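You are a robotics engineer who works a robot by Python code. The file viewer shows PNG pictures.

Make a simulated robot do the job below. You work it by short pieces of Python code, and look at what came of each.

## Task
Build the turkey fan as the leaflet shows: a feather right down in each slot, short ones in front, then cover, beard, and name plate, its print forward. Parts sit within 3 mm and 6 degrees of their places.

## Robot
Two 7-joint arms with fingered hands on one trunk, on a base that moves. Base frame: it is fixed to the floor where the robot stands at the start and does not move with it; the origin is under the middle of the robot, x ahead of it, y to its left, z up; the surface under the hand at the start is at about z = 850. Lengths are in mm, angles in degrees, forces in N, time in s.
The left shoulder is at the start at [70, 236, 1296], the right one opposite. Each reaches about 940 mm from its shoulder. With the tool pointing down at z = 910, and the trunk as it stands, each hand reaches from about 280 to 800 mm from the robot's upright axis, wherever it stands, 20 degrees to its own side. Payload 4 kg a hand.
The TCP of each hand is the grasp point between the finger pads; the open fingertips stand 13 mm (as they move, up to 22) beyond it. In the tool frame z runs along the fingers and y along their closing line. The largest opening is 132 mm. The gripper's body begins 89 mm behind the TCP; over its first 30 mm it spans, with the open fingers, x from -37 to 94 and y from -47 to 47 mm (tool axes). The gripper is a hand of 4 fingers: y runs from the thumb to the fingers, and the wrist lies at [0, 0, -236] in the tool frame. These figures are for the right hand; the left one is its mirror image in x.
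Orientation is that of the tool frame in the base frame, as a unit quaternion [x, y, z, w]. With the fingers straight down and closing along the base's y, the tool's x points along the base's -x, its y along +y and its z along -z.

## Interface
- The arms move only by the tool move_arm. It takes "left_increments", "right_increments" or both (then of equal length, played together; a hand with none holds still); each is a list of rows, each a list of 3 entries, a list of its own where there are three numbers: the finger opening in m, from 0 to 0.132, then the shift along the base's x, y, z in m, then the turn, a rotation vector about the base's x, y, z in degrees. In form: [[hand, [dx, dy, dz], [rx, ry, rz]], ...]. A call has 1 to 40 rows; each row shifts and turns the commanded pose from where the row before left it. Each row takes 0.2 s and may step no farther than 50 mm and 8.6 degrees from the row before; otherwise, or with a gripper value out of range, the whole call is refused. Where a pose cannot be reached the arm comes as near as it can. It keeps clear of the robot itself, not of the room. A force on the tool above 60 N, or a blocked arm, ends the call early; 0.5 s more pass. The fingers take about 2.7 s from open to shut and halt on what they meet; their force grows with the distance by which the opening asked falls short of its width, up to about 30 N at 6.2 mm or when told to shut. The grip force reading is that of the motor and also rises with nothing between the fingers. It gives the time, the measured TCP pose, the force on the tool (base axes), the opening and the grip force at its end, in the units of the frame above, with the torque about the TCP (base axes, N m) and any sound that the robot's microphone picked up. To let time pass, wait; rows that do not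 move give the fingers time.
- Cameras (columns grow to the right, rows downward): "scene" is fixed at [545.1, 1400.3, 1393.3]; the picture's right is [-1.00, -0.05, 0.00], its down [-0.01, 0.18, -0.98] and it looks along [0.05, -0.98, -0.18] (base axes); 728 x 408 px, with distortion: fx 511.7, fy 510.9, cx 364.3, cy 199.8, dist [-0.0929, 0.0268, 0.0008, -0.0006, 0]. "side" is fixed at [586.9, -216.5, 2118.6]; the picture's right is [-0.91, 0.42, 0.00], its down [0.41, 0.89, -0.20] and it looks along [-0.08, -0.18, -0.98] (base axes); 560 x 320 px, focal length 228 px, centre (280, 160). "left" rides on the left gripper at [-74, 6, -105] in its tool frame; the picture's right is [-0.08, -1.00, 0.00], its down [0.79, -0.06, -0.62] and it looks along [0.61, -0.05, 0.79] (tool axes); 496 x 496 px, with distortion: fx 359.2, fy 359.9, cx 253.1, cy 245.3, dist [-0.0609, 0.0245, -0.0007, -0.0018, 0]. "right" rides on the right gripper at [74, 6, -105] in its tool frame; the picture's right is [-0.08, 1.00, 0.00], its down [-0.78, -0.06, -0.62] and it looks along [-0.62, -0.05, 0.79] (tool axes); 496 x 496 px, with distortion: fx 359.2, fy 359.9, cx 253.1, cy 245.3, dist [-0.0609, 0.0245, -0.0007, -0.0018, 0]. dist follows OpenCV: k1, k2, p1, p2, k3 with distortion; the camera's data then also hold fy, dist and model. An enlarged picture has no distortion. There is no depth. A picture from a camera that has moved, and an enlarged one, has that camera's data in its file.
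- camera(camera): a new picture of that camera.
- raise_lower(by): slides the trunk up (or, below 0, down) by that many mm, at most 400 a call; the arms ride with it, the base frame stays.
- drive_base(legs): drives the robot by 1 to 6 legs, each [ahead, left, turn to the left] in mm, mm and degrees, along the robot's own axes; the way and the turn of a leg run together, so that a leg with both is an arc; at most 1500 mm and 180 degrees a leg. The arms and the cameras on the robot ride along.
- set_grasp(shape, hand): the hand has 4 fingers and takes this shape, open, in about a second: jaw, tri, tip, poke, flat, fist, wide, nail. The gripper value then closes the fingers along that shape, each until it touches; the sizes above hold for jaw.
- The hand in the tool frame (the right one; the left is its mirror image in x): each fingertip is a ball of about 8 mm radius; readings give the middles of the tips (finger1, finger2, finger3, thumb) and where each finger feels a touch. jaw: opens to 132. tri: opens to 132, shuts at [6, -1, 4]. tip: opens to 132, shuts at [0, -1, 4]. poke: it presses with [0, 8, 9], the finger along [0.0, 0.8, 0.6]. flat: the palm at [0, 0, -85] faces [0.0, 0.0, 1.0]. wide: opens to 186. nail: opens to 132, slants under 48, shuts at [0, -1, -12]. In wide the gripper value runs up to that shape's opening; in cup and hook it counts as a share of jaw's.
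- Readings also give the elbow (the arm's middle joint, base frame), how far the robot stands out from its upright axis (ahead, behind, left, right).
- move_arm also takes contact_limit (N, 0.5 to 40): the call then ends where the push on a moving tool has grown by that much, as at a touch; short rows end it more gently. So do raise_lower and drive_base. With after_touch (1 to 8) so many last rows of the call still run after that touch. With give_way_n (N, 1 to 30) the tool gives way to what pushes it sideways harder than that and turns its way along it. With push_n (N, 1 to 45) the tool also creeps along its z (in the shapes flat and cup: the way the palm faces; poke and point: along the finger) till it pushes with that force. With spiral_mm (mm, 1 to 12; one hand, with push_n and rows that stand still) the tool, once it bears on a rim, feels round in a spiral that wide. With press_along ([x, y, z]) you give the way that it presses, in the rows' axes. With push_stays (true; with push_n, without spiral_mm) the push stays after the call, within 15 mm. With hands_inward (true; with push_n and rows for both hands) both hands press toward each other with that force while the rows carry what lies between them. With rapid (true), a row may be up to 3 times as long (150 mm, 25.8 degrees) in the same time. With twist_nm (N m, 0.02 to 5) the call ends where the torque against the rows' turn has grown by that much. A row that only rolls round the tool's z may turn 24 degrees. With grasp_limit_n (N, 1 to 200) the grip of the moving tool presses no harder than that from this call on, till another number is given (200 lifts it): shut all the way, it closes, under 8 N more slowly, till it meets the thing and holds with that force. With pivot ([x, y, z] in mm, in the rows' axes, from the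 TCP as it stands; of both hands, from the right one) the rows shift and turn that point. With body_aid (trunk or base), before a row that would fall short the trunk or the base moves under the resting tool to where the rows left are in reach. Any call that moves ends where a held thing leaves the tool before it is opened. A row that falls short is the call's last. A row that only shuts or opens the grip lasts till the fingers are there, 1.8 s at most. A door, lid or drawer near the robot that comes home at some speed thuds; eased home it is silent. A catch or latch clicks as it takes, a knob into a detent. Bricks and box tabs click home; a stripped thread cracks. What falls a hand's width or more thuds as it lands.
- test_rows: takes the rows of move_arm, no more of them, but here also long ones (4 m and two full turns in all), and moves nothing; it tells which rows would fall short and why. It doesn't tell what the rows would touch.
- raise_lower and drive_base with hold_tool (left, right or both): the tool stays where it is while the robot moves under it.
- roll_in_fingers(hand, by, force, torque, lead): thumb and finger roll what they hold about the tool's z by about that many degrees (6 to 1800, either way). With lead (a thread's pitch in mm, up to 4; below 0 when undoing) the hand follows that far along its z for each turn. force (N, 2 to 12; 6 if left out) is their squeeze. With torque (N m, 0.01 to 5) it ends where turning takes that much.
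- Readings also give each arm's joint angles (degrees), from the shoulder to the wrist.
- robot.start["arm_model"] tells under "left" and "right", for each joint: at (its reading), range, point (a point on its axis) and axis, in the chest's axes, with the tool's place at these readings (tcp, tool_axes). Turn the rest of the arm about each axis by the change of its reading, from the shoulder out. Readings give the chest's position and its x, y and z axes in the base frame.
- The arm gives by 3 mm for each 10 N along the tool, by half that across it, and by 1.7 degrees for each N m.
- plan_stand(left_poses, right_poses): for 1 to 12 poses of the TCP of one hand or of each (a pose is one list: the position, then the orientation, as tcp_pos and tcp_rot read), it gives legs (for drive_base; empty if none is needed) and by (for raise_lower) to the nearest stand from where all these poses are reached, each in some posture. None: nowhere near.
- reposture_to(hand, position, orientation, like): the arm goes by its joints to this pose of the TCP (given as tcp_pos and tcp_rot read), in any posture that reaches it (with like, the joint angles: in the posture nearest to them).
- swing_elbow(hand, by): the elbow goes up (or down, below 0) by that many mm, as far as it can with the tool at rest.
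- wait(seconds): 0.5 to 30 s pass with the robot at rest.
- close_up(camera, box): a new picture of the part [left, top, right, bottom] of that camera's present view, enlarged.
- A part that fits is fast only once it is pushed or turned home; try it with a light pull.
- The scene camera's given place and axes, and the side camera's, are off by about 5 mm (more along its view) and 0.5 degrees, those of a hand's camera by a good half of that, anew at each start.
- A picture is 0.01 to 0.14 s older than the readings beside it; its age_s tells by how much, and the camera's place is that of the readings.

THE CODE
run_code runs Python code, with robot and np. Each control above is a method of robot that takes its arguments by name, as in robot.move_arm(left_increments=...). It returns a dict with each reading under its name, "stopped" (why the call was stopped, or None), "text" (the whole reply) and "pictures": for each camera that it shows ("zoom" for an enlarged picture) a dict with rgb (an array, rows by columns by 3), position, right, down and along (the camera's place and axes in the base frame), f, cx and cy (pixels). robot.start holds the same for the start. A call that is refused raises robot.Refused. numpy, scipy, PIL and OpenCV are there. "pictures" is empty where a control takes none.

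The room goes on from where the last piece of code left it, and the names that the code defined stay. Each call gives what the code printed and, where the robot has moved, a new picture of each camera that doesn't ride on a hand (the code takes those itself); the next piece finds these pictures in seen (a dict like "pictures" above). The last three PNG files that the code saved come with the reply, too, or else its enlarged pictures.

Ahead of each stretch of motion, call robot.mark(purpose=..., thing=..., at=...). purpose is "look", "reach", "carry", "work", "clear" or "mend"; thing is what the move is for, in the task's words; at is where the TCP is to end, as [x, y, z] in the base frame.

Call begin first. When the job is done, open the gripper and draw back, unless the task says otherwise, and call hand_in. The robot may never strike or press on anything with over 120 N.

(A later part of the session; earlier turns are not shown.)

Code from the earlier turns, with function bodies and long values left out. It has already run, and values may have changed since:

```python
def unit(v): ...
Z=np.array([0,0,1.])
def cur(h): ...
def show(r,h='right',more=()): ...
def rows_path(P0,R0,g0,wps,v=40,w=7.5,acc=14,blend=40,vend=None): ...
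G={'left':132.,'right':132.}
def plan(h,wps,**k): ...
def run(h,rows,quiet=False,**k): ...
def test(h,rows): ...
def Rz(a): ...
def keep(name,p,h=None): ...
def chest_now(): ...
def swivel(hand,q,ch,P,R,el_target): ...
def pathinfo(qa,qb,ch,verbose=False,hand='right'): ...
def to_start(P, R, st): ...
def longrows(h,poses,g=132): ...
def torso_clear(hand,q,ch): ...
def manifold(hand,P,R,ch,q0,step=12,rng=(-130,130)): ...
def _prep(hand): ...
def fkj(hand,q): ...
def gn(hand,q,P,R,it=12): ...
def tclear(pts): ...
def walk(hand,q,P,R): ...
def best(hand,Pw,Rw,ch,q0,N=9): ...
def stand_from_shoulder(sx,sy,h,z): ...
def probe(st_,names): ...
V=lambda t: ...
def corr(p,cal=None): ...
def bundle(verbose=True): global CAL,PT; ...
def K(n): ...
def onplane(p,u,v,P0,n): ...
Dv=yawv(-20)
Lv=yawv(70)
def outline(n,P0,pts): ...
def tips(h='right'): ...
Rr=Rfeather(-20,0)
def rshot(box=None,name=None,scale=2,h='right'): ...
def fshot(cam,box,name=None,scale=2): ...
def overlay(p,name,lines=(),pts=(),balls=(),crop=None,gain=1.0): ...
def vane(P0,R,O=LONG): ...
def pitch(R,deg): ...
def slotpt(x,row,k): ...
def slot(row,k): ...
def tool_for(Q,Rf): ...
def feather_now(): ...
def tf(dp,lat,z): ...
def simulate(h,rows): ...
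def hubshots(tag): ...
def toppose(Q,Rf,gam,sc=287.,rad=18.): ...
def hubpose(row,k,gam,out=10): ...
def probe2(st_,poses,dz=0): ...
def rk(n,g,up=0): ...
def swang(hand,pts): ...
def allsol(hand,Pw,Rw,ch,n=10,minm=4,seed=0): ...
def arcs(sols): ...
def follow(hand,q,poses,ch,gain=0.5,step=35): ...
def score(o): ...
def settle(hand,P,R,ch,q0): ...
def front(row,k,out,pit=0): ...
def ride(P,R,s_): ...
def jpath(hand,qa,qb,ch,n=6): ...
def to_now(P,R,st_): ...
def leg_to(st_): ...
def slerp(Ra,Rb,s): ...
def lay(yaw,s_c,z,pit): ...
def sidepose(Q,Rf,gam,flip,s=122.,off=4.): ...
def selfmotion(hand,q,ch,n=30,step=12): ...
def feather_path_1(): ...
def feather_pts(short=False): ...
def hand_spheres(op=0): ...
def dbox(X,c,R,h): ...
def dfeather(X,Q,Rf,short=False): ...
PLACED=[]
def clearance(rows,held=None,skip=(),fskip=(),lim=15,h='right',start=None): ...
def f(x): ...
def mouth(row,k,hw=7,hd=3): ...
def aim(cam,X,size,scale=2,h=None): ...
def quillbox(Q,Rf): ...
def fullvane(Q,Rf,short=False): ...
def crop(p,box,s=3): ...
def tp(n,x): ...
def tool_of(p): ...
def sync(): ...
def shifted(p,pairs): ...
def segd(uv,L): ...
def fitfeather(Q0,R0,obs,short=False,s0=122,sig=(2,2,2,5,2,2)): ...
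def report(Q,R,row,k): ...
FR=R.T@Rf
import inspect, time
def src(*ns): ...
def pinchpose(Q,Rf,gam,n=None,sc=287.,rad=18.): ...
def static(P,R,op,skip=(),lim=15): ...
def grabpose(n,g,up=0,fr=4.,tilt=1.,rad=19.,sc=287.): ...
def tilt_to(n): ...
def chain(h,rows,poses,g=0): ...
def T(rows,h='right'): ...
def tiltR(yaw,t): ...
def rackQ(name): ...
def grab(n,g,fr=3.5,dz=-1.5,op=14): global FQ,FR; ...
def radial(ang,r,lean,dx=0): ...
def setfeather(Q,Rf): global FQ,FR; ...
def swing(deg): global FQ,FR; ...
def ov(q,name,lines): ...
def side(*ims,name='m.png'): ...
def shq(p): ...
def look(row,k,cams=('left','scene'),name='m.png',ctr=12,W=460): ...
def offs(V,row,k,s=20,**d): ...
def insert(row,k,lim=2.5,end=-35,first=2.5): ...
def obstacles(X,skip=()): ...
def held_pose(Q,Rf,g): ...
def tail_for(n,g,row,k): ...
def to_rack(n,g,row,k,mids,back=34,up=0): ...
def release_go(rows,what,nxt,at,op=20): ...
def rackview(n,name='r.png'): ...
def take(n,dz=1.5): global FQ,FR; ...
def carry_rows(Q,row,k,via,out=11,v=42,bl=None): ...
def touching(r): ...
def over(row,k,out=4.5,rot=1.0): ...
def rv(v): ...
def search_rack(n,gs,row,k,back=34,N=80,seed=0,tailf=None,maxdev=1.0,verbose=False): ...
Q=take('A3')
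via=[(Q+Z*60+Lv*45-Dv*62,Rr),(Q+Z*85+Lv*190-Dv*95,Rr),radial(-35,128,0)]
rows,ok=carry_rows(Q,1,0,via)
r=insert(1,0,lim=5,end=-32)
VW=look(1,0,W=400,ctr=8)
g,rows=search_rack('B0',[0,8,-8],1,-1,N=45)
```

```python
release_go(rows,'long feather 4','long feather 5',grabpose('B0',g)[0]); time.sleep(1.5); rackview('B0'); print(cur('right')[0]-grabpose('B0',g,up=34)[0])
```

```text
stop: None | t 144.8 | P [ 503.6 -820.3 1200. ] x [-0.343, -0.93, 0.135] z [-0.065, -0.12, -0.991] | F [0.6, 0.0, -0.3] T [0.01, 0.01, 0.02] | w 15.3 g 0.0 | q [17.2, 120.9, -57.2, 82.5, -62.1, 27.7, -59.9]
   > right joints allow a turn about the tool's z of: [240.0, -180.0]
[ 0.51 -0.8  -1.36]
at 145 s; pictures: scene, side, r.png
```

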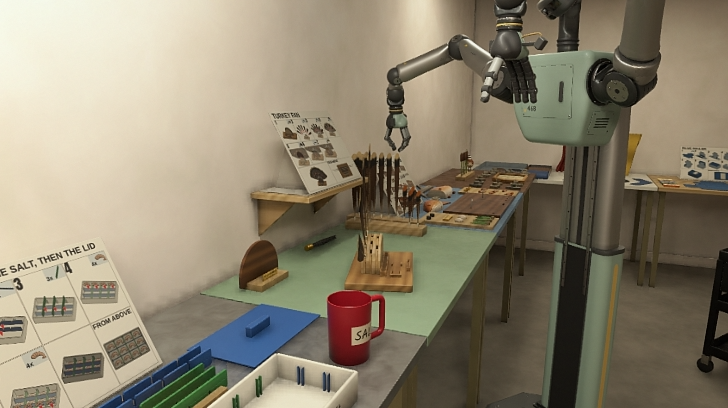

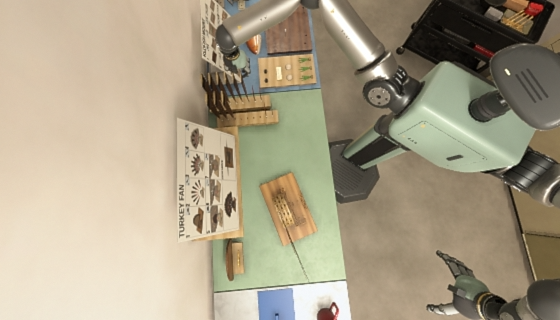

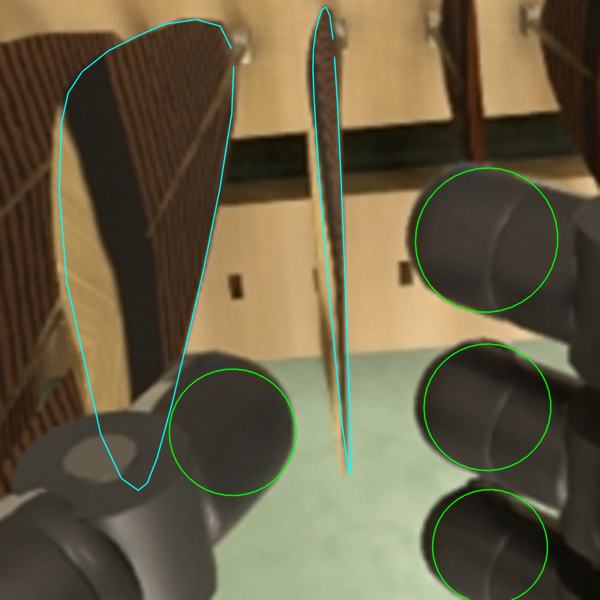

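```python
r=grab('B0',g,fr=3); Q=take('B0')
via=[(Q+Z*66+Lv*190-Dv*12,Rr),radial(-48,140,-14)]
rows,ok=carry_rows(Q,1,-1,via)
if ok and touching(r)==4:
    robot.mark(purpose='carry',thing='long feather 5',at=[float(x) for x in tool_for(*front(1,-1,-25))[0]])
    run('right',rows); time.sleep(2); VW=look(1,-1,cams=('left','side','right'),W=440,ctr=18)
```

```text
{('hand', 'B0'): (2.2, 3), ('hand', 'B1'): (2.4, 4)}
stop: None | t 147.3 | P [ 503.2 -820.5 1168. ] x [-0.342, -0.929, 0.138] z [-0.075, -0.12, -0.99] | F [0.5, -0.2, -0.1] T [-0.02, 0.01, 0.02] | w 0.0 g 7.7 | q [16.8, 117.5, -58.7, 81.9, -59.9, 25.4, -58.7]
   > right_touch: [[23.0, 0.8, 4.5], [0.4, 0.1, 5.2], [-23.5, 0.6, 4.9], [0.8, -2.5, 2.5]]
   > right joints allow a turn about the tool's z of: [240.0, -180.0]
{('feather', 'rackB'): (-3.7, 1), ('feather', 'hub'): (10.0, 17)} 20 rows: every row is in reach
stop: None | t 151.7 | P [ 601.  -332.4 1268.6] x [-0.05, -0.969, -0.24] z [-0.103, 0.244, -0.964] | F [0.5, -0.3, -0.5] T [0.02, -0.03, -0.02] | w 0.0 g 8.4 | q [-28.7, 127.8, 17.8, 98.5, -55.8, 41.4, -21.0]
   > right_touch: [[23.1, 0.4, 3.5], [0.2, -0.2, 3.6], [-23.3, -0.5, 4.7], [-0.3, -1.3, 4.2]]
   > right joints allow a turn about the tool's z of: [200.0, -170.0]
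  quill in slot frame: out 9.5 right -0.9 back 0.4 | roll 0.3, about y 0.19, about z -0.02
  x offsets [   0  440  880 1320] px/mm [np.float64(5.3), np.float64(5.9), np.float64(6.6)]
at 152 s; pictures: scene, side, m.png
```

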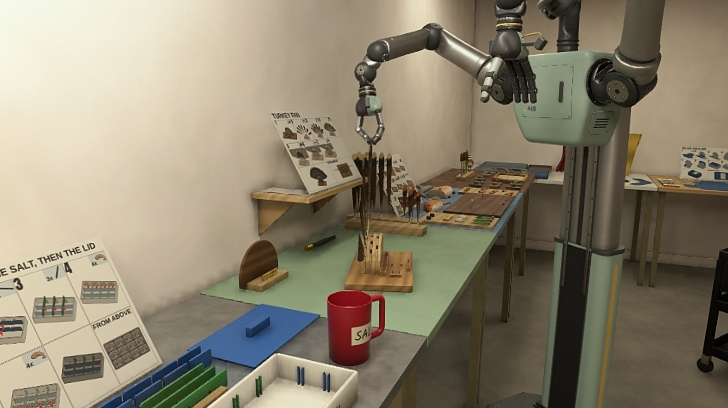

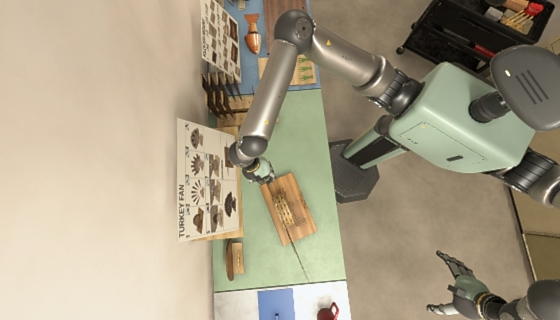

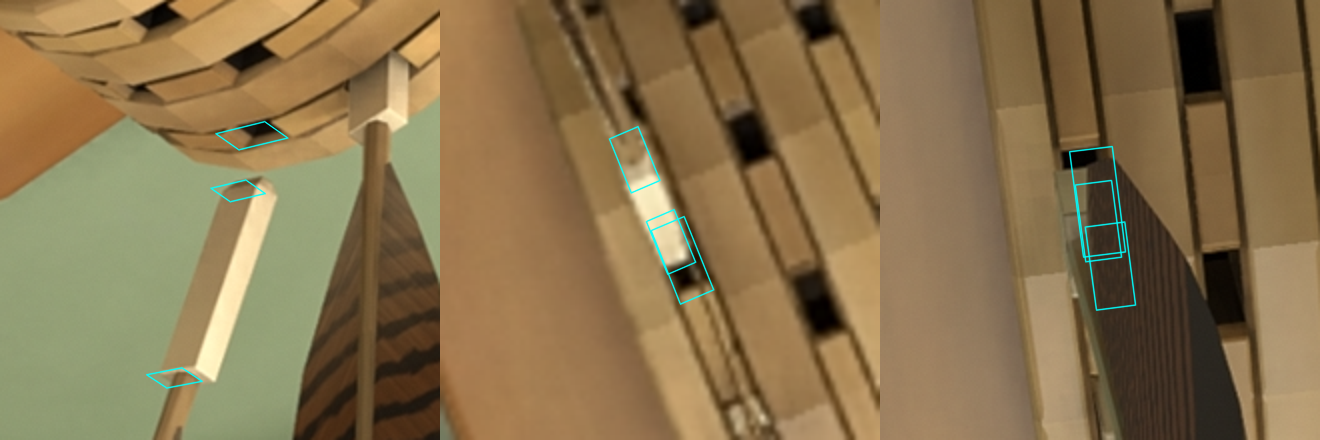

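```python
VW=look(1,-1,cams=('scene','right'),W=600,ctr=22)|{k:v for k,v in VW.items() if k in('left','side')}
```

```text
quill in slot frame: out 9.5 right -0.9 back 0.4 | roll 0.3, about y 0.19, about z -0.02
  x offsets [   0  600 1200] px/mm [np.float64(7.3), np.float64(6.6)]
at 152 s; pictures: m.png
```

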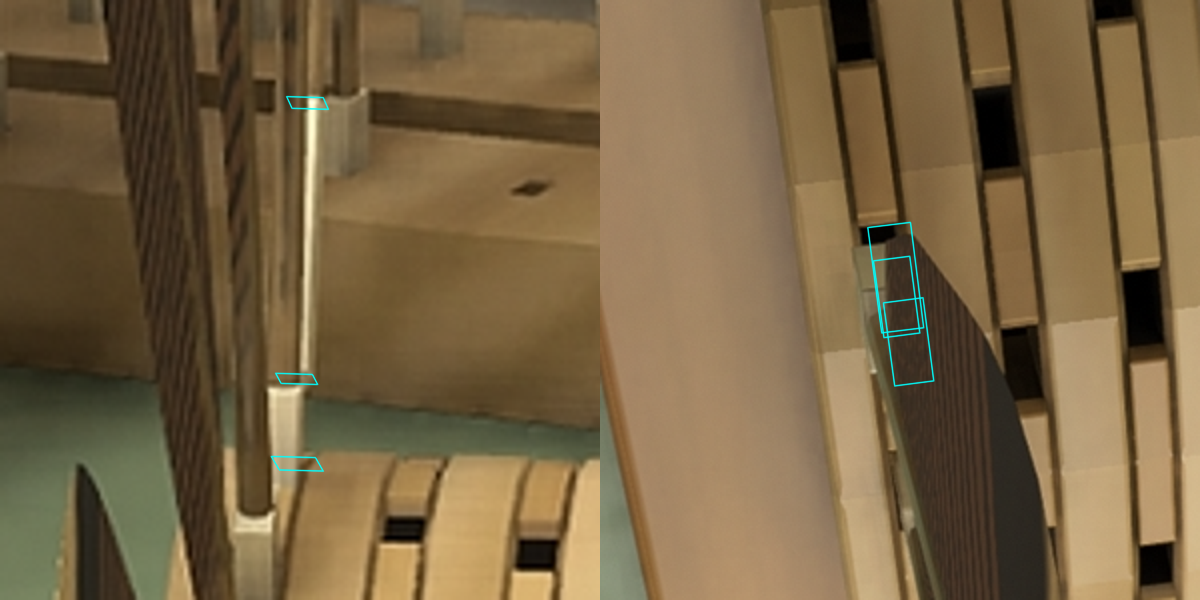

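```python
offs(VW,1,-1,s=30,left=(13,-2),scene=(-3,0),right=(-10,-1)); print(FR[:,2].round(3))
r=insert(1,-1,lim=5,end=-32,first=4); time.sleep(1.5); VW=look(1,-1,cams=('left','side'),W=400,ctr=8)
PLACED.append((1,-1))
g,rows=search_rack('B1',[-12,-20,-5],1,-2,N=45)
```

```text
offset [-0.7 -0.4  1.1] res [-1.1  0.2 -0.8  0.6  0.2  0.6]
  quill in slot frame: out 8.8 right -1.3 back 1.6 | roll 0.3, about y 0.42, about z 0.06
[-0.01 -0.99 -0.12]
stop: stopped in row 5 (right hand): the force on the tool changed by as much as was asked; the commanded pose now lies on the row's line, as far along as the tool got | t 153.2 | P [ 599.5 -329.5 1259.8] x [-0.048, -0.969, -0.242] z [-0.102, 0.246, -0.964] | F [-0.5, -1.0, 1.6] T [0.01, 0.0, 0.01] | w 0.0 g 8.3 | q [-29.6, 127.5, 18.0, 99.1, -54.8, 40.3, -20.2]
   > right_touch: [[23.7, -0.3, 4.4], [-0.3, 0.5, 3.7], [-23.1, 0.6, 5.2], [0.0, -2.3, 4.6]]
   > right joints allow a turn about the tool's z of: [200.0, -170.0]
   > stopped in row 5 (right hand): the force on the tool changed by as much as was asked; the commanded pose now lies on the row's line, as far along as the tool got
  quill in slot frame: out 0.4 right 0.2 back -0.2 | roll 0.3, about y 0.41, about z 0.06
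  quill in slot frame: out 0.4 right 0.2 back -0.2 | roll 0.3, about y 0.41, about z 0.06
  x offsets [  0 400 800] px/mm [np.float64(5.4), np.float64(5.9)]
found -12 [ 0. -0. -0.] [-0.  0.  0.] 0.53 20 rows: every row is in reach {('hand', (1, -1)): (11.5, 1)} {'B1': 2.2, 'B2': 2.0}
at 153 s; pictures: scene, side, m.png
```

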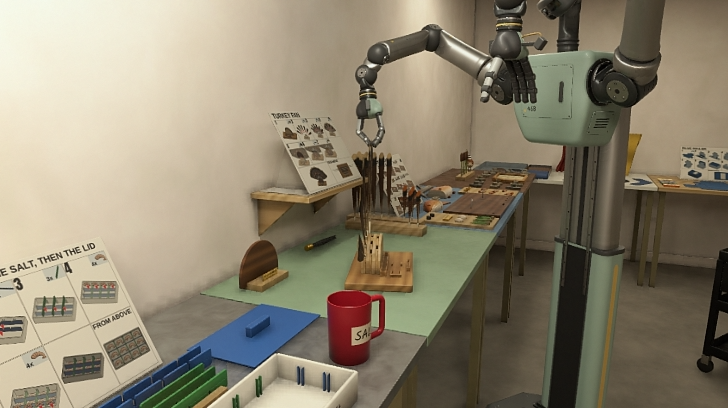

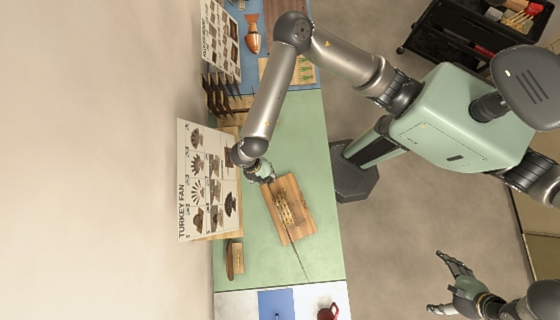

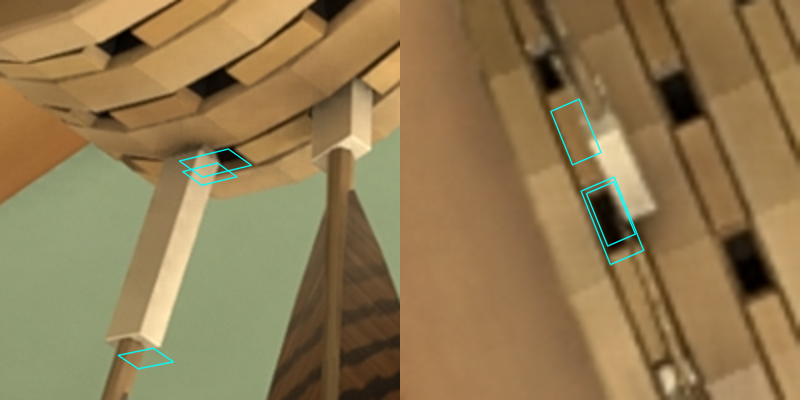

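```python
PLACED.remove((1,-1)); G['right']=0
offs(VW,1,-1,s=30,left=(-12,-17),side=(27,-8)); print(FR[:,2].round(3))
M_,R_=slot(1,-1); P,R=cur('right')
robot.mark(purpose='mend',thing='long feather 5',at=[float(x) for x in P+R_[:,0]*4+R_[:,2]*4])
run('right',[[0,[float(x) for x in R_[:,0]*0.0035],[0,0,0]],[0,[float(x) for x in R_[:,0]*0.0005+R_[:,2]*0.002],[0,0,0]],[0,[float(x) for x in R_[:,2]*0.002],[0,0,0]]]); time.sleep(2)
VW=look(1,-1,cams=('left','side','right'),W=440,ctr=12)
```

```text
offset [-1.  -0.4 -4.3] res [-0.4  0.  -0.1  0.3]
  quill in slot frame: out -0.6 right -0.1 back -4.5 | roll 0.3, about y -0.42, about z 0.13
[-0.01 -0.99 -0.11]
stop: None | t 154.1 | P [ 602.4 -331.7 1263. ] x [-0.048, -0.969, -0.242] z [-0.102, 0.246, -0.964] | F [-0.3, -0.4, -0.8] T [0.01, 0.03, 0.02] | w 0.0 g 8.0 | q [-29.5, 127.9, 17.8, 98.3, -55.0, 41.0, -20.8]
   > right_touch: [[22.6, 0.8, 3.7], [0.0, -0.1, 3.8], [-23.2, 0.1, 5.1], [1.0, -2.4, 4.6]]
   > right joints allow a turn about the tool's z of: [200.0, -170.0]
  quill in slot frame: out 2.7 right 0.9 back -1.0 | roll 0.2, about y -0.41, about z 0.12
  x offsets [   0  440  880 1320] px/mm [np.float64(5.3), np.float64(5.9), np.float64(6.7)]
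at 154 s; pictures: scene, side, m.png
```

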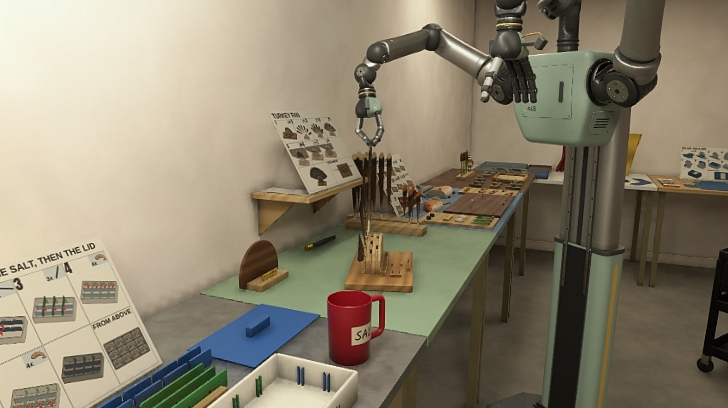

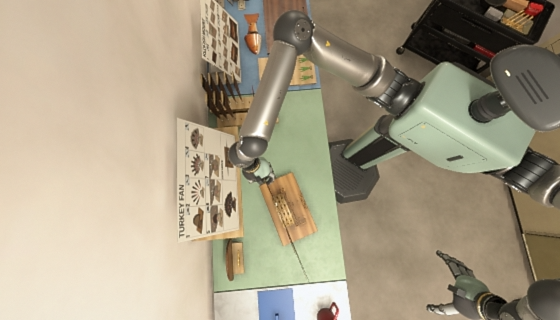

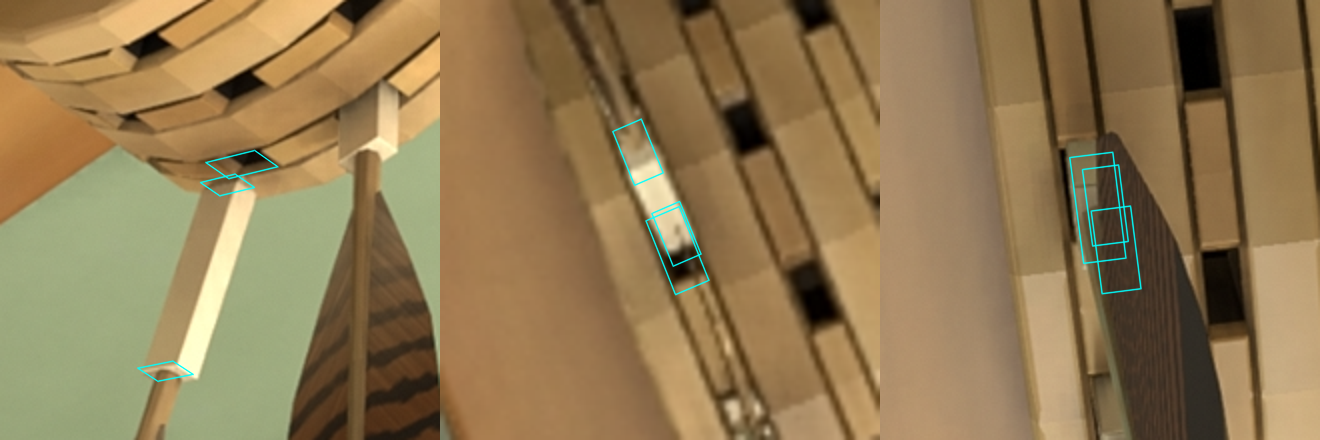

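```python
offs(VW,1,-1,s=20,side=(-3,-9),right=(-5,-8)); print(FR[:,2].round(3))
r=insert(1,-1,lim=5,end=-32,first=2.5); time.sleep(1.5); VW=look(1,-1,cams=('left','side'),W=400,ctr=8)
```

```text
offset [0.8 1.2 0.2] res [-0.3  0.2  0.3 -0.1]
  quill in slot frame: out 3.5 right 2.1 back -0.7 | roll 0.2, about y -0.36, about z -0.12
[-0.01 -0.99 -0.11]
stop: stopped in row 10 (right hand): the force on the tool changed by as much as was asked; the commanded pose now lies on the row's line, as far along as the tool got | t 156.8 | P [ 606.  -317.2 1235.8] x [-0.05, -0.969, -0.24] z [-0.103, 0.244, -0.964] | F [0.1, -0.9, 1.4] T [0.0, 0.01, 0.0] | w 0.0 g 8.2 | q [-34.4, 128.1, 19.4, 98.3, -51.5, 38.4, -18.5]
   > right_touch: [[23.0, 1.0, 3.7], [0.2, -0.6, 4.2], [-22.6, -0.2, 3.8], [0.6, -2.2, 4.3]]
   > right joints allow a turn about the tool's z of: [200.0, -170.0]
   > stopped in row 10 (right hand): the force on the tool changed by as much as was asked; the commanded pose now lies on the row's line, as far along as the tool got
  quill in slot frame: out -27.6 right -1.2 back 1.9 | roll 0.4, about y -0.34, about z -0.04
  quill in slot frame: out -27.6 right -1.2 back 1.9 | roll 0.4, about y -0.34, about z -0.04
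  x offsets [  0 400 800] px/mm [np.float64(5.4), np.float64(5.9)]
at 157 s; pictures: scene, side, m.png
```

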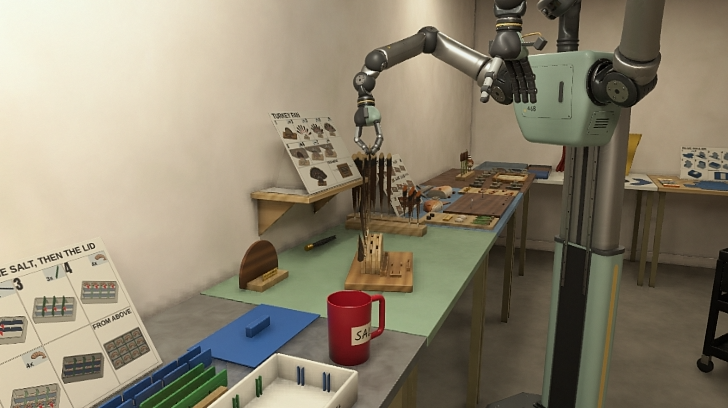

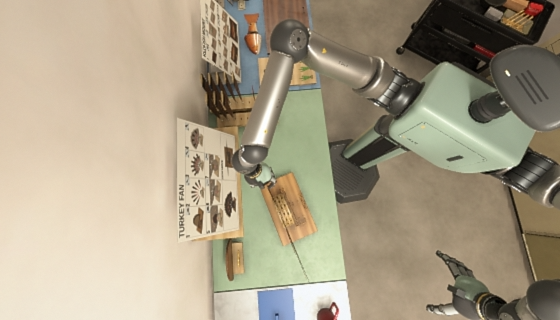

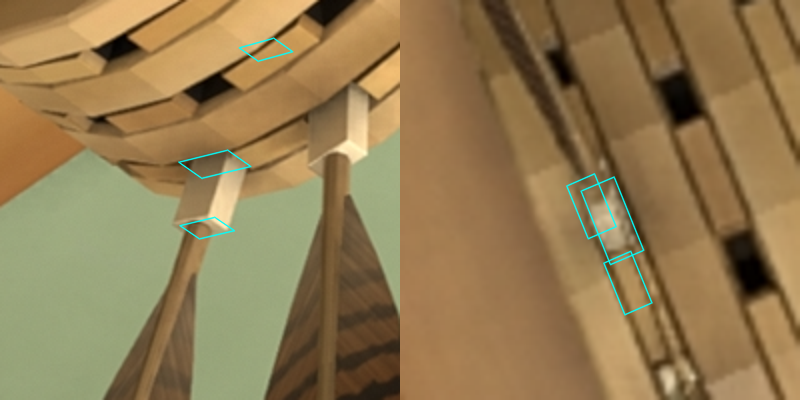

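```python
PLACED.append((1,-1))
g,rows=search_rack('B1',[-10,-16,-5],1,-2,N=45)
release_go(rows,'long feather 5','long feather 6',grabpose('B1',g)[0]); time.sleep(1.5); rackview('B1'); print(cur('right')[0]-grabpose('B1',g,up=34)[0])
```

```text
found -10 [ 0. -0. -0.] [-0.  0.  0.] 0.53 20 rows: every row is in reach {('hand', (1, -1)): (4.4, 1)} {'B1': 2.2, 'B2': 2.2}
stop: None | t 161.7 | P [ 536.6 -830.5 1201.5] x [-0.34, -0.924, 0.173] z [-0.089, -0.151, -0.984] | F [0.5, 0.7, 0.5] T [0.0, 0.02, -0.01] | w 15.3 g 0.1 | q [2.1, 118.1, -47.2, 73.1, -61.8, 31.6, -61.0]
   > right joints allow a turn about the tool's z of: [240.0, -190.0]
[-0.22 -0.24 -2.48]
at 162 s; pictures: scene, side, r.png
```

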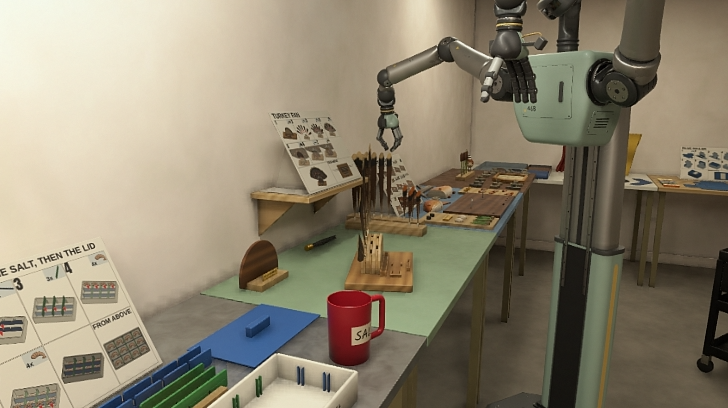

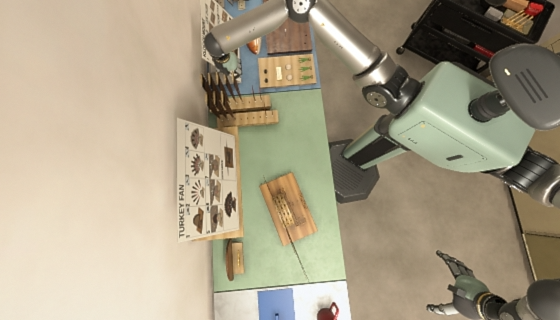

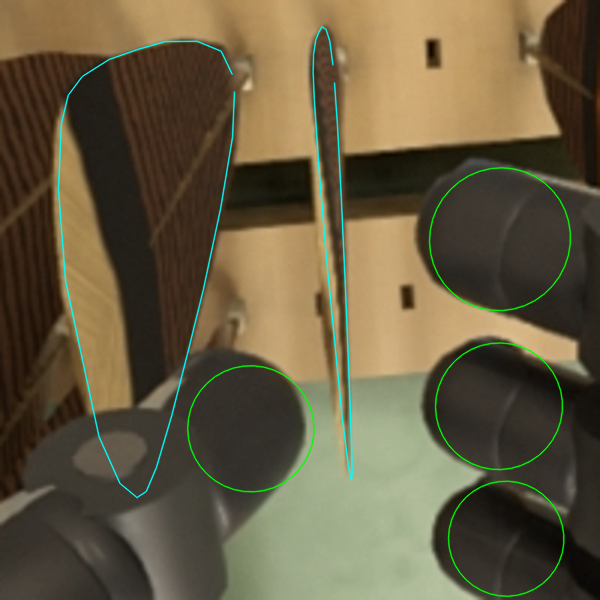

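```python
NEQ=unit(np.array([-0.01,-0.99,-0.115]))
r=grab('B1',g,fr=3); Q=take('B1')
via=[(Q+Z*62+Lv*190-Dv*55,Rr),radial(-58,150,-34)]
rows,ok=carry_rows(Q,1,-2,via,out=9)
if ok and touching(r)==4:
    robot.mark(purpose='carry',thing='long feather 6',at=[float(x) for x in tool_for(*front(1,-2,-25))[0]])
    run('right',rows); time.sleep(2); VW=look(1,-2,cams=('left','side','right'),W=440,ctr=14)
```

```text
{('hand', 'B1'): (2.2, 2), ('hand', 'B2'): (2.2, 4)}
stop: None | t 164.1 | P [ 538.5 -832.1 1168.5] x [-0.342, -0.923, 0.177] z [-0.082, -0.158, -0.984] | F [0.1, 0.3, -0.1] T [0.05, 0.0, 0.0] | w 0.1 g 8.2 | q [2.1, 114.9, -47.9, 73.1, -59.4, 28.2, -59.3]
   > right_touch: [[22.8, 1.3, 4.7], [0.5, 0.6, 5.2], [-22.7, 1.3, 5.6], [0.9, -1.8, 3.1]]
   > right joints allow a turn about the tool's z of: [240.0, -190.0]
{('hand', 'B2'): (15.3, 1), ('feather', 'rackB'): (-5.6, 1), ('feather', 'hub'): (8.0, 16)} 19 rows: every row is in reach
stop: None | t 168.4 | P [ 595.2 -459.1 1184.7] x [-0.04, -0.831, -0.555] z [-0.087, 0.556, -0.826] | F [0.4, -0.2, 0.0] T [0.0, -0.01, 0.01] | w 0.1 g 7.8 | q [-1.5, 102.9, -15.2, 90.7, -56.2, 43.6, -50.0]
   > right_touch: [[22.5, -0.1, 5.3], [0.3, 0.8, 4.2], [-22.7, 1.1, 5.4], [-0.2, -0.4, 4.4]]
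   > right joints allow a turn about the tool's z of: [230.0, -190.0]
  quill in slot frame: out 8.6 right -1.5 back 0.5 | roll 0.4, about y 0.02, about z -0.13
  x offsets [   0  440  880 1320] px/mm [np.float64(5.2), np.float64(5.8), np.float64(6.6)]
at 168 s; pictures: scene, side, m.png
```

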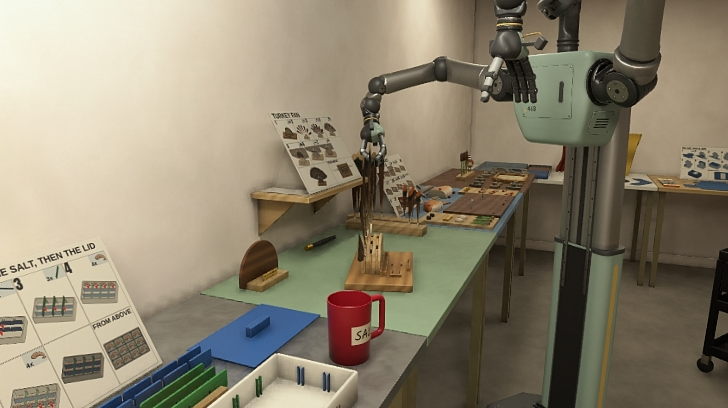

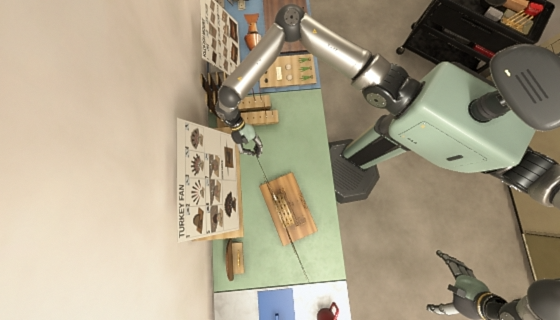

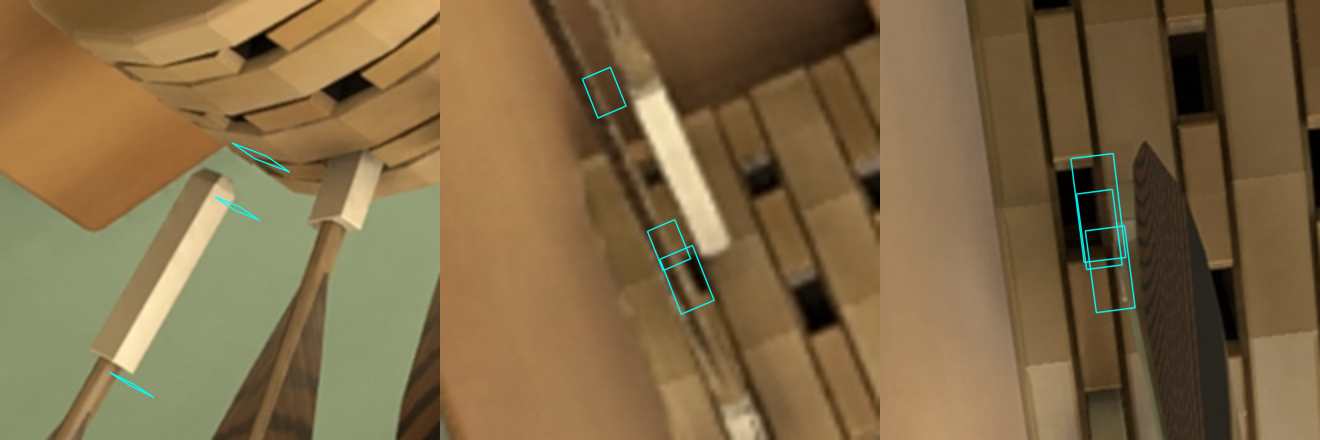

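```python
offs(VW,1,-2,s=30,left=(-20,-25),side=(37,-15)); print(FR[:,2].round(3))
over(1,-2,4.5); time.sleep(2); VW=look(1,-2,cams=('left','side','right'),W=440,ctr=12)
```

```text
offset [-1.7  1.1 -6.2] res [-0.5  0.  -0.2  0.4]
  quill in slot frame: out 7.0 right -0.3 back -5.8 | roll 0.4, about y -1.18, about z -0.35
[-0.01 -0.99 -0.1 ]
  quill in slot frame: out 3.6 right 0.6 back -1.5 | roll -0.5, about y 0.13, about z 0.22
  x offsets [   0  440  880 1320] px/mm [np.float64(5.2), np.float64(5.8), np.float64(6.6)]
at 169 s; pictures: scene, side, m.png
```

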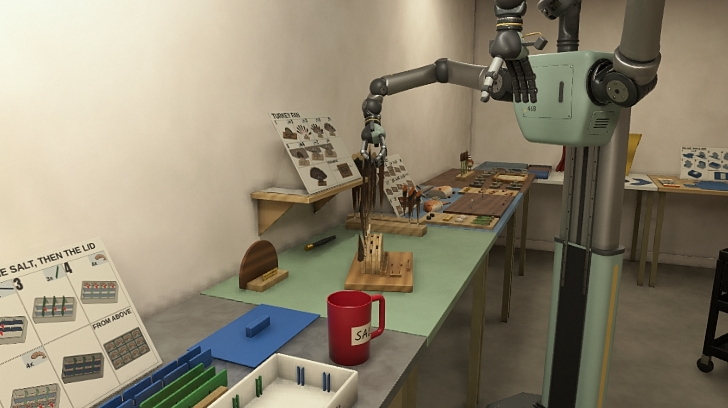

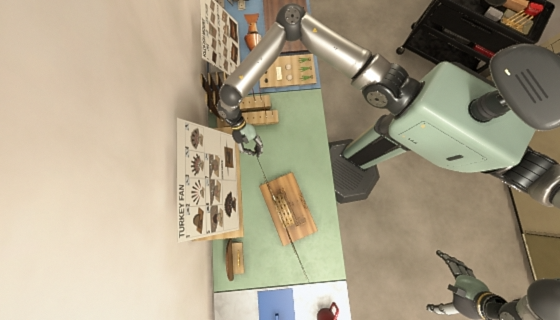

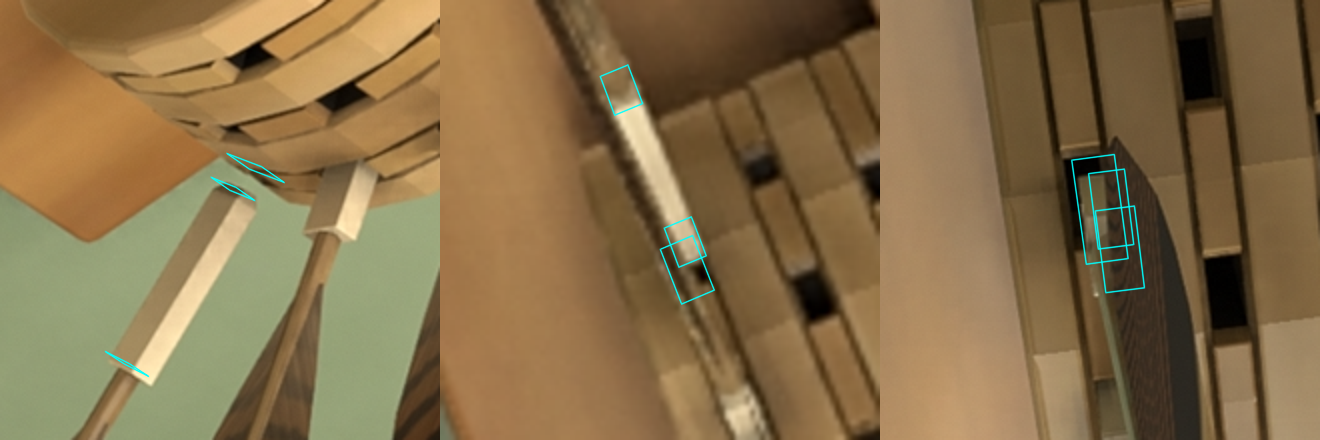

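```python
offs(VW,1,-2,s=20,side=(-2,0),right=(3,10)); print(FR[:,2].round(3))
r=insert(1,-2,lim=5,end=-32,first=2.5); time.sleep(1.5); VW=look(1,-2,cams=('left','side'),W=400,ctr=8)
```

```text
offset [ 1.2 -1.1  0. ] res [ 0.3 -0.1 -0.3  0. ]
  quill in slot frame: out 4.8 right -0.5 back -1.5 | roll -0.5, about y 0.13, about z 0.44
[-0.01 -0.99 -0.1 ]
stop: stopped in row 10 (right hand): the force on the tool changed by as much as was asked; the commanded pose now lies on the row's line, as far along as the tool got | t 172.0 | P [ 596.1 -437.5 1159.1] x [-0.06, -0.826, -0.56] z [-0.07, 0.563, -0.823] | F [0.0, -0.6, 0.8] T [0.0, 0.02, -0.01] | w 0.1 g 7.7 | q [-5.3, 98.7, -10.8, 92.2, -55.0, 38.4, -47.5]
   > right_touch: [[22.9, 0.7, 5.1], [-0.4, 0.9, 3.9], [-22.4, 1.4, 4.7], [0.0, -1.2, 4.5]]
   > right joints allow a turn about the tool's z of: [220.0, -180.0]
   > stopped in row 10 (right hand): the force on the tool changed by as much as was asked; the commanded pose now lies on the row's line, as far along as the tool got
  quill in slot frame: out -26.1 right -1.4 back -0.2 | roll -0.4, about y -0.01, about z 0.34
  quill in slot frame: out -26.1 right -1.4 back -0.2 | roll -0.4, about y -0.01, about z 0.34
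  x offsets [  0 400 800] px/mm [np.float64(5.2), np.float64(5.8)]
at 172 s; pictures: scene, side, m.png
```

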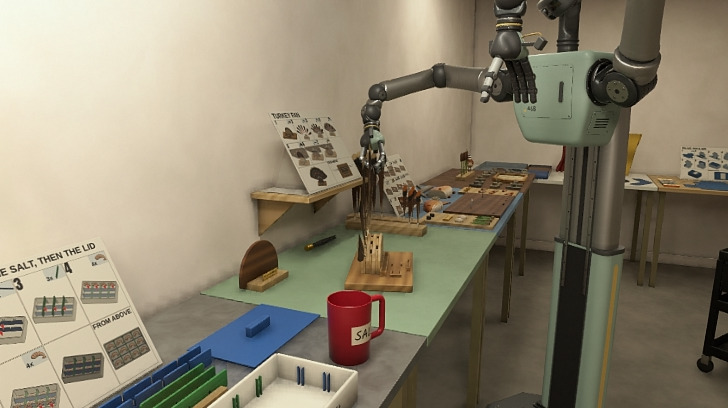

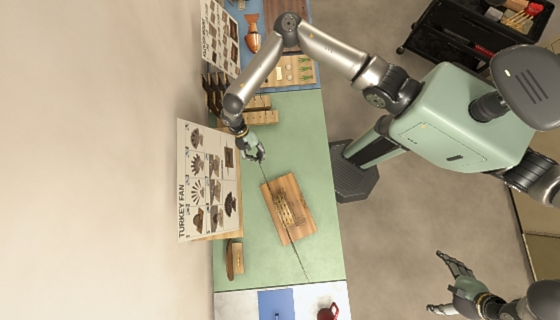

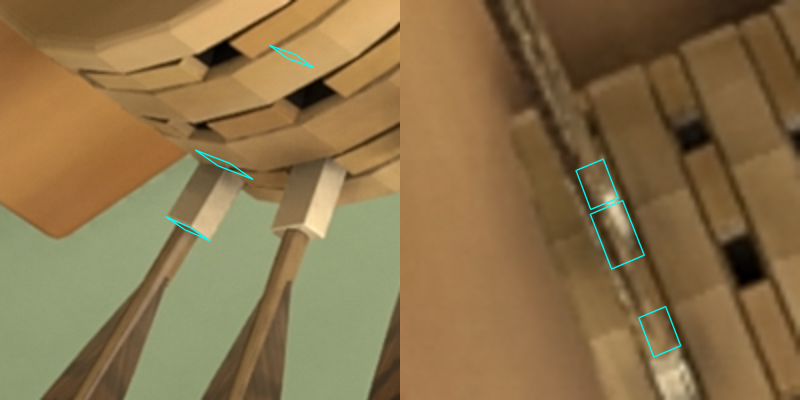

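```python
PLACED.append((1,-2)); NEQ=unit(np.array([-0.01,-0.99,-0.108]))
for g in (-10,-14,-20,-30):
    print(g,[static(*held_pose(*front(1,-3,o),g),op,lim=40,skip=('B2',)) for o,op in((12,0),(-26,20))])
    P,R=held_pose(*front(1,-3,4),g); Q=front(1,-3,4)[0]; c=np.array([71.3,4,-109]); q=R.T@(Q-P); print('   ray at fingers',(c+(q-c)*(114/(q[2]+109))).round(1))
```

```text
-10 [{'shelf': -13.1, 'leaflet': 9.4, 'A4': -18.2, 'A5': 14.4}, {'shelf': -19.6, 'leaflet': 7.5, 'A4': -8.6, 'A5': 25.0}]
   ray at fingers [37.8 -6.3  5. ]
-14 [{'shelf': -12.2, 'leaflet': 5.7, 'A4': -4.9, 'A5': 23.1}, {'shelf': -12.0, 'leaflet': 6.0, 'A4': 4.8, 'A5': 34.1}]
   ray at fingers [32.1 -6.2  5. ]
-20 [{'shelf': -7.8, 'leaflet': 2.0, 'A4': 19.0}, {'shelf': -4.4, 'leaflet': 5.7, 'A4': 28.9}]
   ray at fingers [23.  -6.1  5. ]
-30 [{'shelf': -5.5, 'leaflet': 4.6}, {'shelf': 0.2, 'leaflet': 10.2}]
   ray at fingers [ 6.7 -5.8  5. ]
at 172 s; pictures: none, as the robot has not moved
```

```python
def which(P,R,op,key):
    S=hand_spheres(op); X=S[:,:3]@R.T+P; v=obstacles(X)[key]-S[:,3]; i=v.argmin(); return round(v[i],1),S[i].round(0).tolist()
for g,sc in ((-14,287),(-22,287),(-30,287),(-40,287),(-45,275)):
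  for lean in (0,3):
    Pp=[pinchpose(*front(1,-3,o,lean if o>0 else lean/3),g,n=NEQ,rad=19,sc=sc) for o in (10,-26)]
    print(g,sc,lean,which(*Pp[0],0,'shelf'),static(*Pp[0],0,lim=25,skip=('B2',)),static(*Pp[1],20,lim=25,skip=('B2',)),'| rack',static(*grabpose('B2',g,sc=sc),14,skip=('B2','B3')))
print((front(1,-3,10,3)[1][:,0]-front(1,-3,10,0)[1][:,0]).round(3))
sh=[np.array([tf(1015,-380,z),tf(794,-380,z),tf(794,-100,z)]) for z in(1078,1098)]
a=np.radians(29.5); lf=np.array([tf(884,-330,1235)+(Dv*np.sin(a)+Z*np.cos(a))*s+Lv*l for s,l in((155,0),(-155,0),(-155,200))])
p=aim('side',tf(794,-380,1090),140,scale=1); q=aim('scene',tf(794,-380,1090),140,scale=1)
side(ov(corr(p),None,sh+[lf]),ov(corr(q),None,sh+[lf]))
```

```text
-14 287 0 (np.float64(-11.7), [0.0, -35.0, -55.0, 11.0]) {'shelf': -11.7, 'leaflet': 5.1, 'A4': -4.9, 'A5': 23.4} {'shelf': -12.0, 'leaflet': 6.0, 'A4': 4.8} | rack {}
-14 287 3 (np.float64(-17.0), [0.0, -37.0, -39.0, 12.0]) {'shelf': -17.0, 'leaflet': -6.0, 'A4': -9.4, 'A5': 3.9} {'shelf': -14.3, 'leaflet': 0.3, 'A4': 1.1} | rack {}
-22 287 0 (np.float64(-6.8), [0.0, -37.0, -39.0, 12.0]) {'shelf': -6.8, 'leaflet': 1.4} {'shelf': -3.5, 'leaflet': 6.3} | rack {}
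-22 287 3 (np.float64(-19.9), [0.0, -37.0, -39.0, 12.0]) {'shelf': -19.9, 'leaflet': -13.3} {'shelf': -9.1, 'leaflet': -0.2} | rack {}
-30 287 0 (np.float64(-5.0), [0.0, -37.0, -39.0, 12.0]) {'shelf': -5.0, 'leaflet': 4.7} {'shelf': 0.2, 'leaflet': 10.2} | rack {}
-30 287 3 (np.float64(-14.6), [0.0, -37.0, -39.0, 12.0]) {'shelf': -14.6, 'leaflet': -10.4} {'shelf': -5.4, 'leaflet': 4.5} | rack {}
-40 287 0 (np.float64(-1.8), [0.0, -37.0, -39.0, 12.0]) {'shelf': -1.8, 'leaflet': 7.8} {'shelf': 3.7, 'leaflet': 13.7} | rack {}
-40 287 3 (np.float64(-9.9), [0.0, -31.0, -31.0, 11.0]) {'shelf': -9.9, 'leaflet': -7.5} {'shelf': -1.6, 'leaflet': 8.2} | rack {}
-45 275 0 (np.float64(2.3), [0.0, -37.0, -39.0, 12.0]) {'shelf': 2.3, 'leaflet': 12.8} {'shelf': 8.4, 'leaflet': 19.0} | rack {}
-45 275 3 (np.float64(-12.1), [0.0, -37.0, -39.0, 12.0]) {'shelf': -12.1, 'leaflet': -1.4} {'shelf': 3.4, 'leaflet': 13.8} | rack {}
[ 0.05 -0.   -0.  ]
at 172 s; pictures: m.png
```

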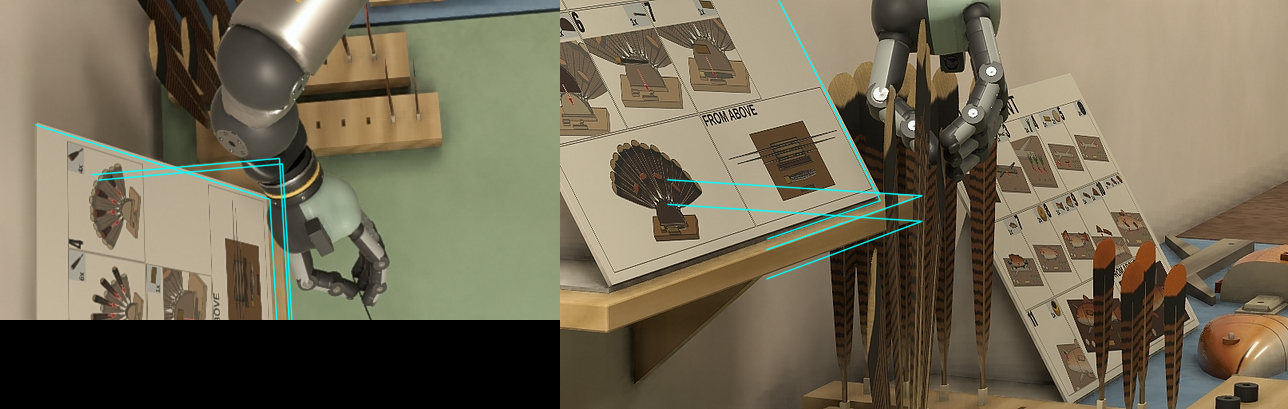

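```python
SC={'v':287.}
_grabpose=grabpose
def grabpose(n,g,up=0,fr=4.,tilt=1.,rad=19.,sc=None): return _grabpose(n,g,up,fr,tilt,rad,SC['v'] if sc is None else sc)
def held_pose(Q,Rf,g): return pinchpose(Q,Rf,g,n=NEQ,rad=19,sc=SC['v'])
for g,sc in ((-45,287),(-45,282),(-50,280),(-55,278)):
    SC['v']=sc
    print(g,sc,static(*held_pose(*front(1,-3,10,-2.5),g),0,lim=25,skip=('B2',)),static(*held_pose(*front(1,-3,-26,-.3),g),20,lim=25,skip=('B2',)),'| rack',static(*grabpose('B2',g,up=-1.5,fr=3),14,lim=25))
SC['v']=282
g,rows=search_rack('B2',[-48,-44,-52],1,-3,N=45,verbose=False)
```

```text
-45 287 {'shelf': 13.1, 'leaflet': 22.6} {'shelf': 6.7, 'leaflet': 17.2} | rack {'A5': 24.2, 'B2': 2.2, 'B3': 1.6}
-45 282 {'shelf': 13.8, 'leaflet': 23.7} {'shelf': 8.1, 'leaflet': 18.5} | rack {'A4': 21.7, 'A5': 21.4, 'B2': 2.2, 'B3': -0.4}
-50 280 {'shelf': 15.7} {'shelf': 10.0, 'leaflet': 20.9} | rack {'A4': 11.6, 'A5': 15.6, 'B2': 2.2, 'B3': -0.9}
-55 278 {'shelf': 17.5} {'shelf': 12.0, 'leaflet': 23.3, (1, -2): 16.1} | rack {'A4': 0.3, 'A5': 10.0, 'B2': 2.2, 'B3': -0.9}
found -48 [ 0. -0. -0.] [-0.  0.  0.] 0.53 20 rows: every row is in reach {('hand', (1, -2)): (8.2, 1), ('hand', 'B2'): (4.9, 15)} {'B2': 2.2, 'B3': -0.3}
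at 172 s; pictures: scene, side
```

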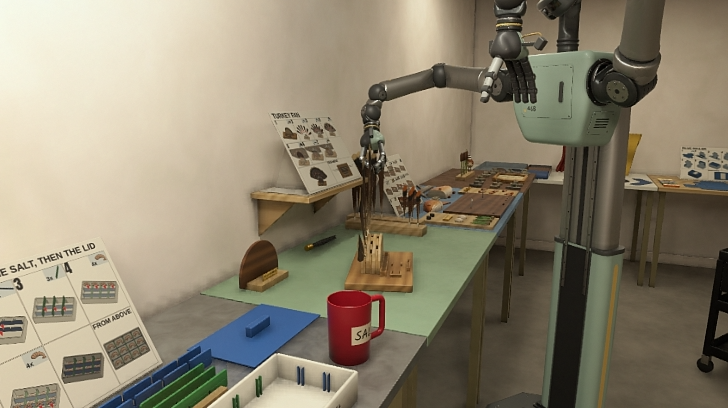

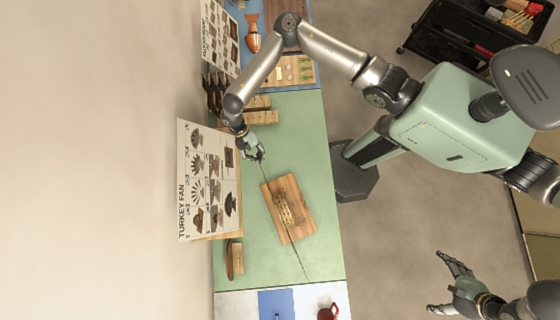

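```python
SC['v']=286
g,rows=search_rack('B2',[-48,-46],1,-3,N=30)
release_go(rows,'long feather 6','long feather 7',grabpose('B2',g)[0]); time.sleep(1.5); rackview('B2'); print(cur('right')[0]-grabpose('B2',g,up=34)[0])
```

```text
found -48 [ 0. -0. -0.] [-0.  0.  0.] 0.53 20 rows: every row is in reach {('hand', (1, -2)): (8.2, 1), ('hand', 'B2'): (7.4, 15)} {'B2': 2.2, 'B3': 1.3}
stop: None | t 177.0 | P [ 576.5 -832.9 1191.3] x [-0.226, -0.628, 0.745] z [-0.279, -0.691, -0.667] | F [0.7, 0.2, -0.1] T [0.02, -0.01, -0.05] | w 13.9 g 0.1 | q [-52.1, 128.5, -17.6, 69.3, -67.6, 19.3, -41.6]
   > right joints allow a turn about the tool's z of: [220.0, -150.0]
[-0.13 -2.72 -2.58]
at 177 s; pictures: scene, side, r.png
```

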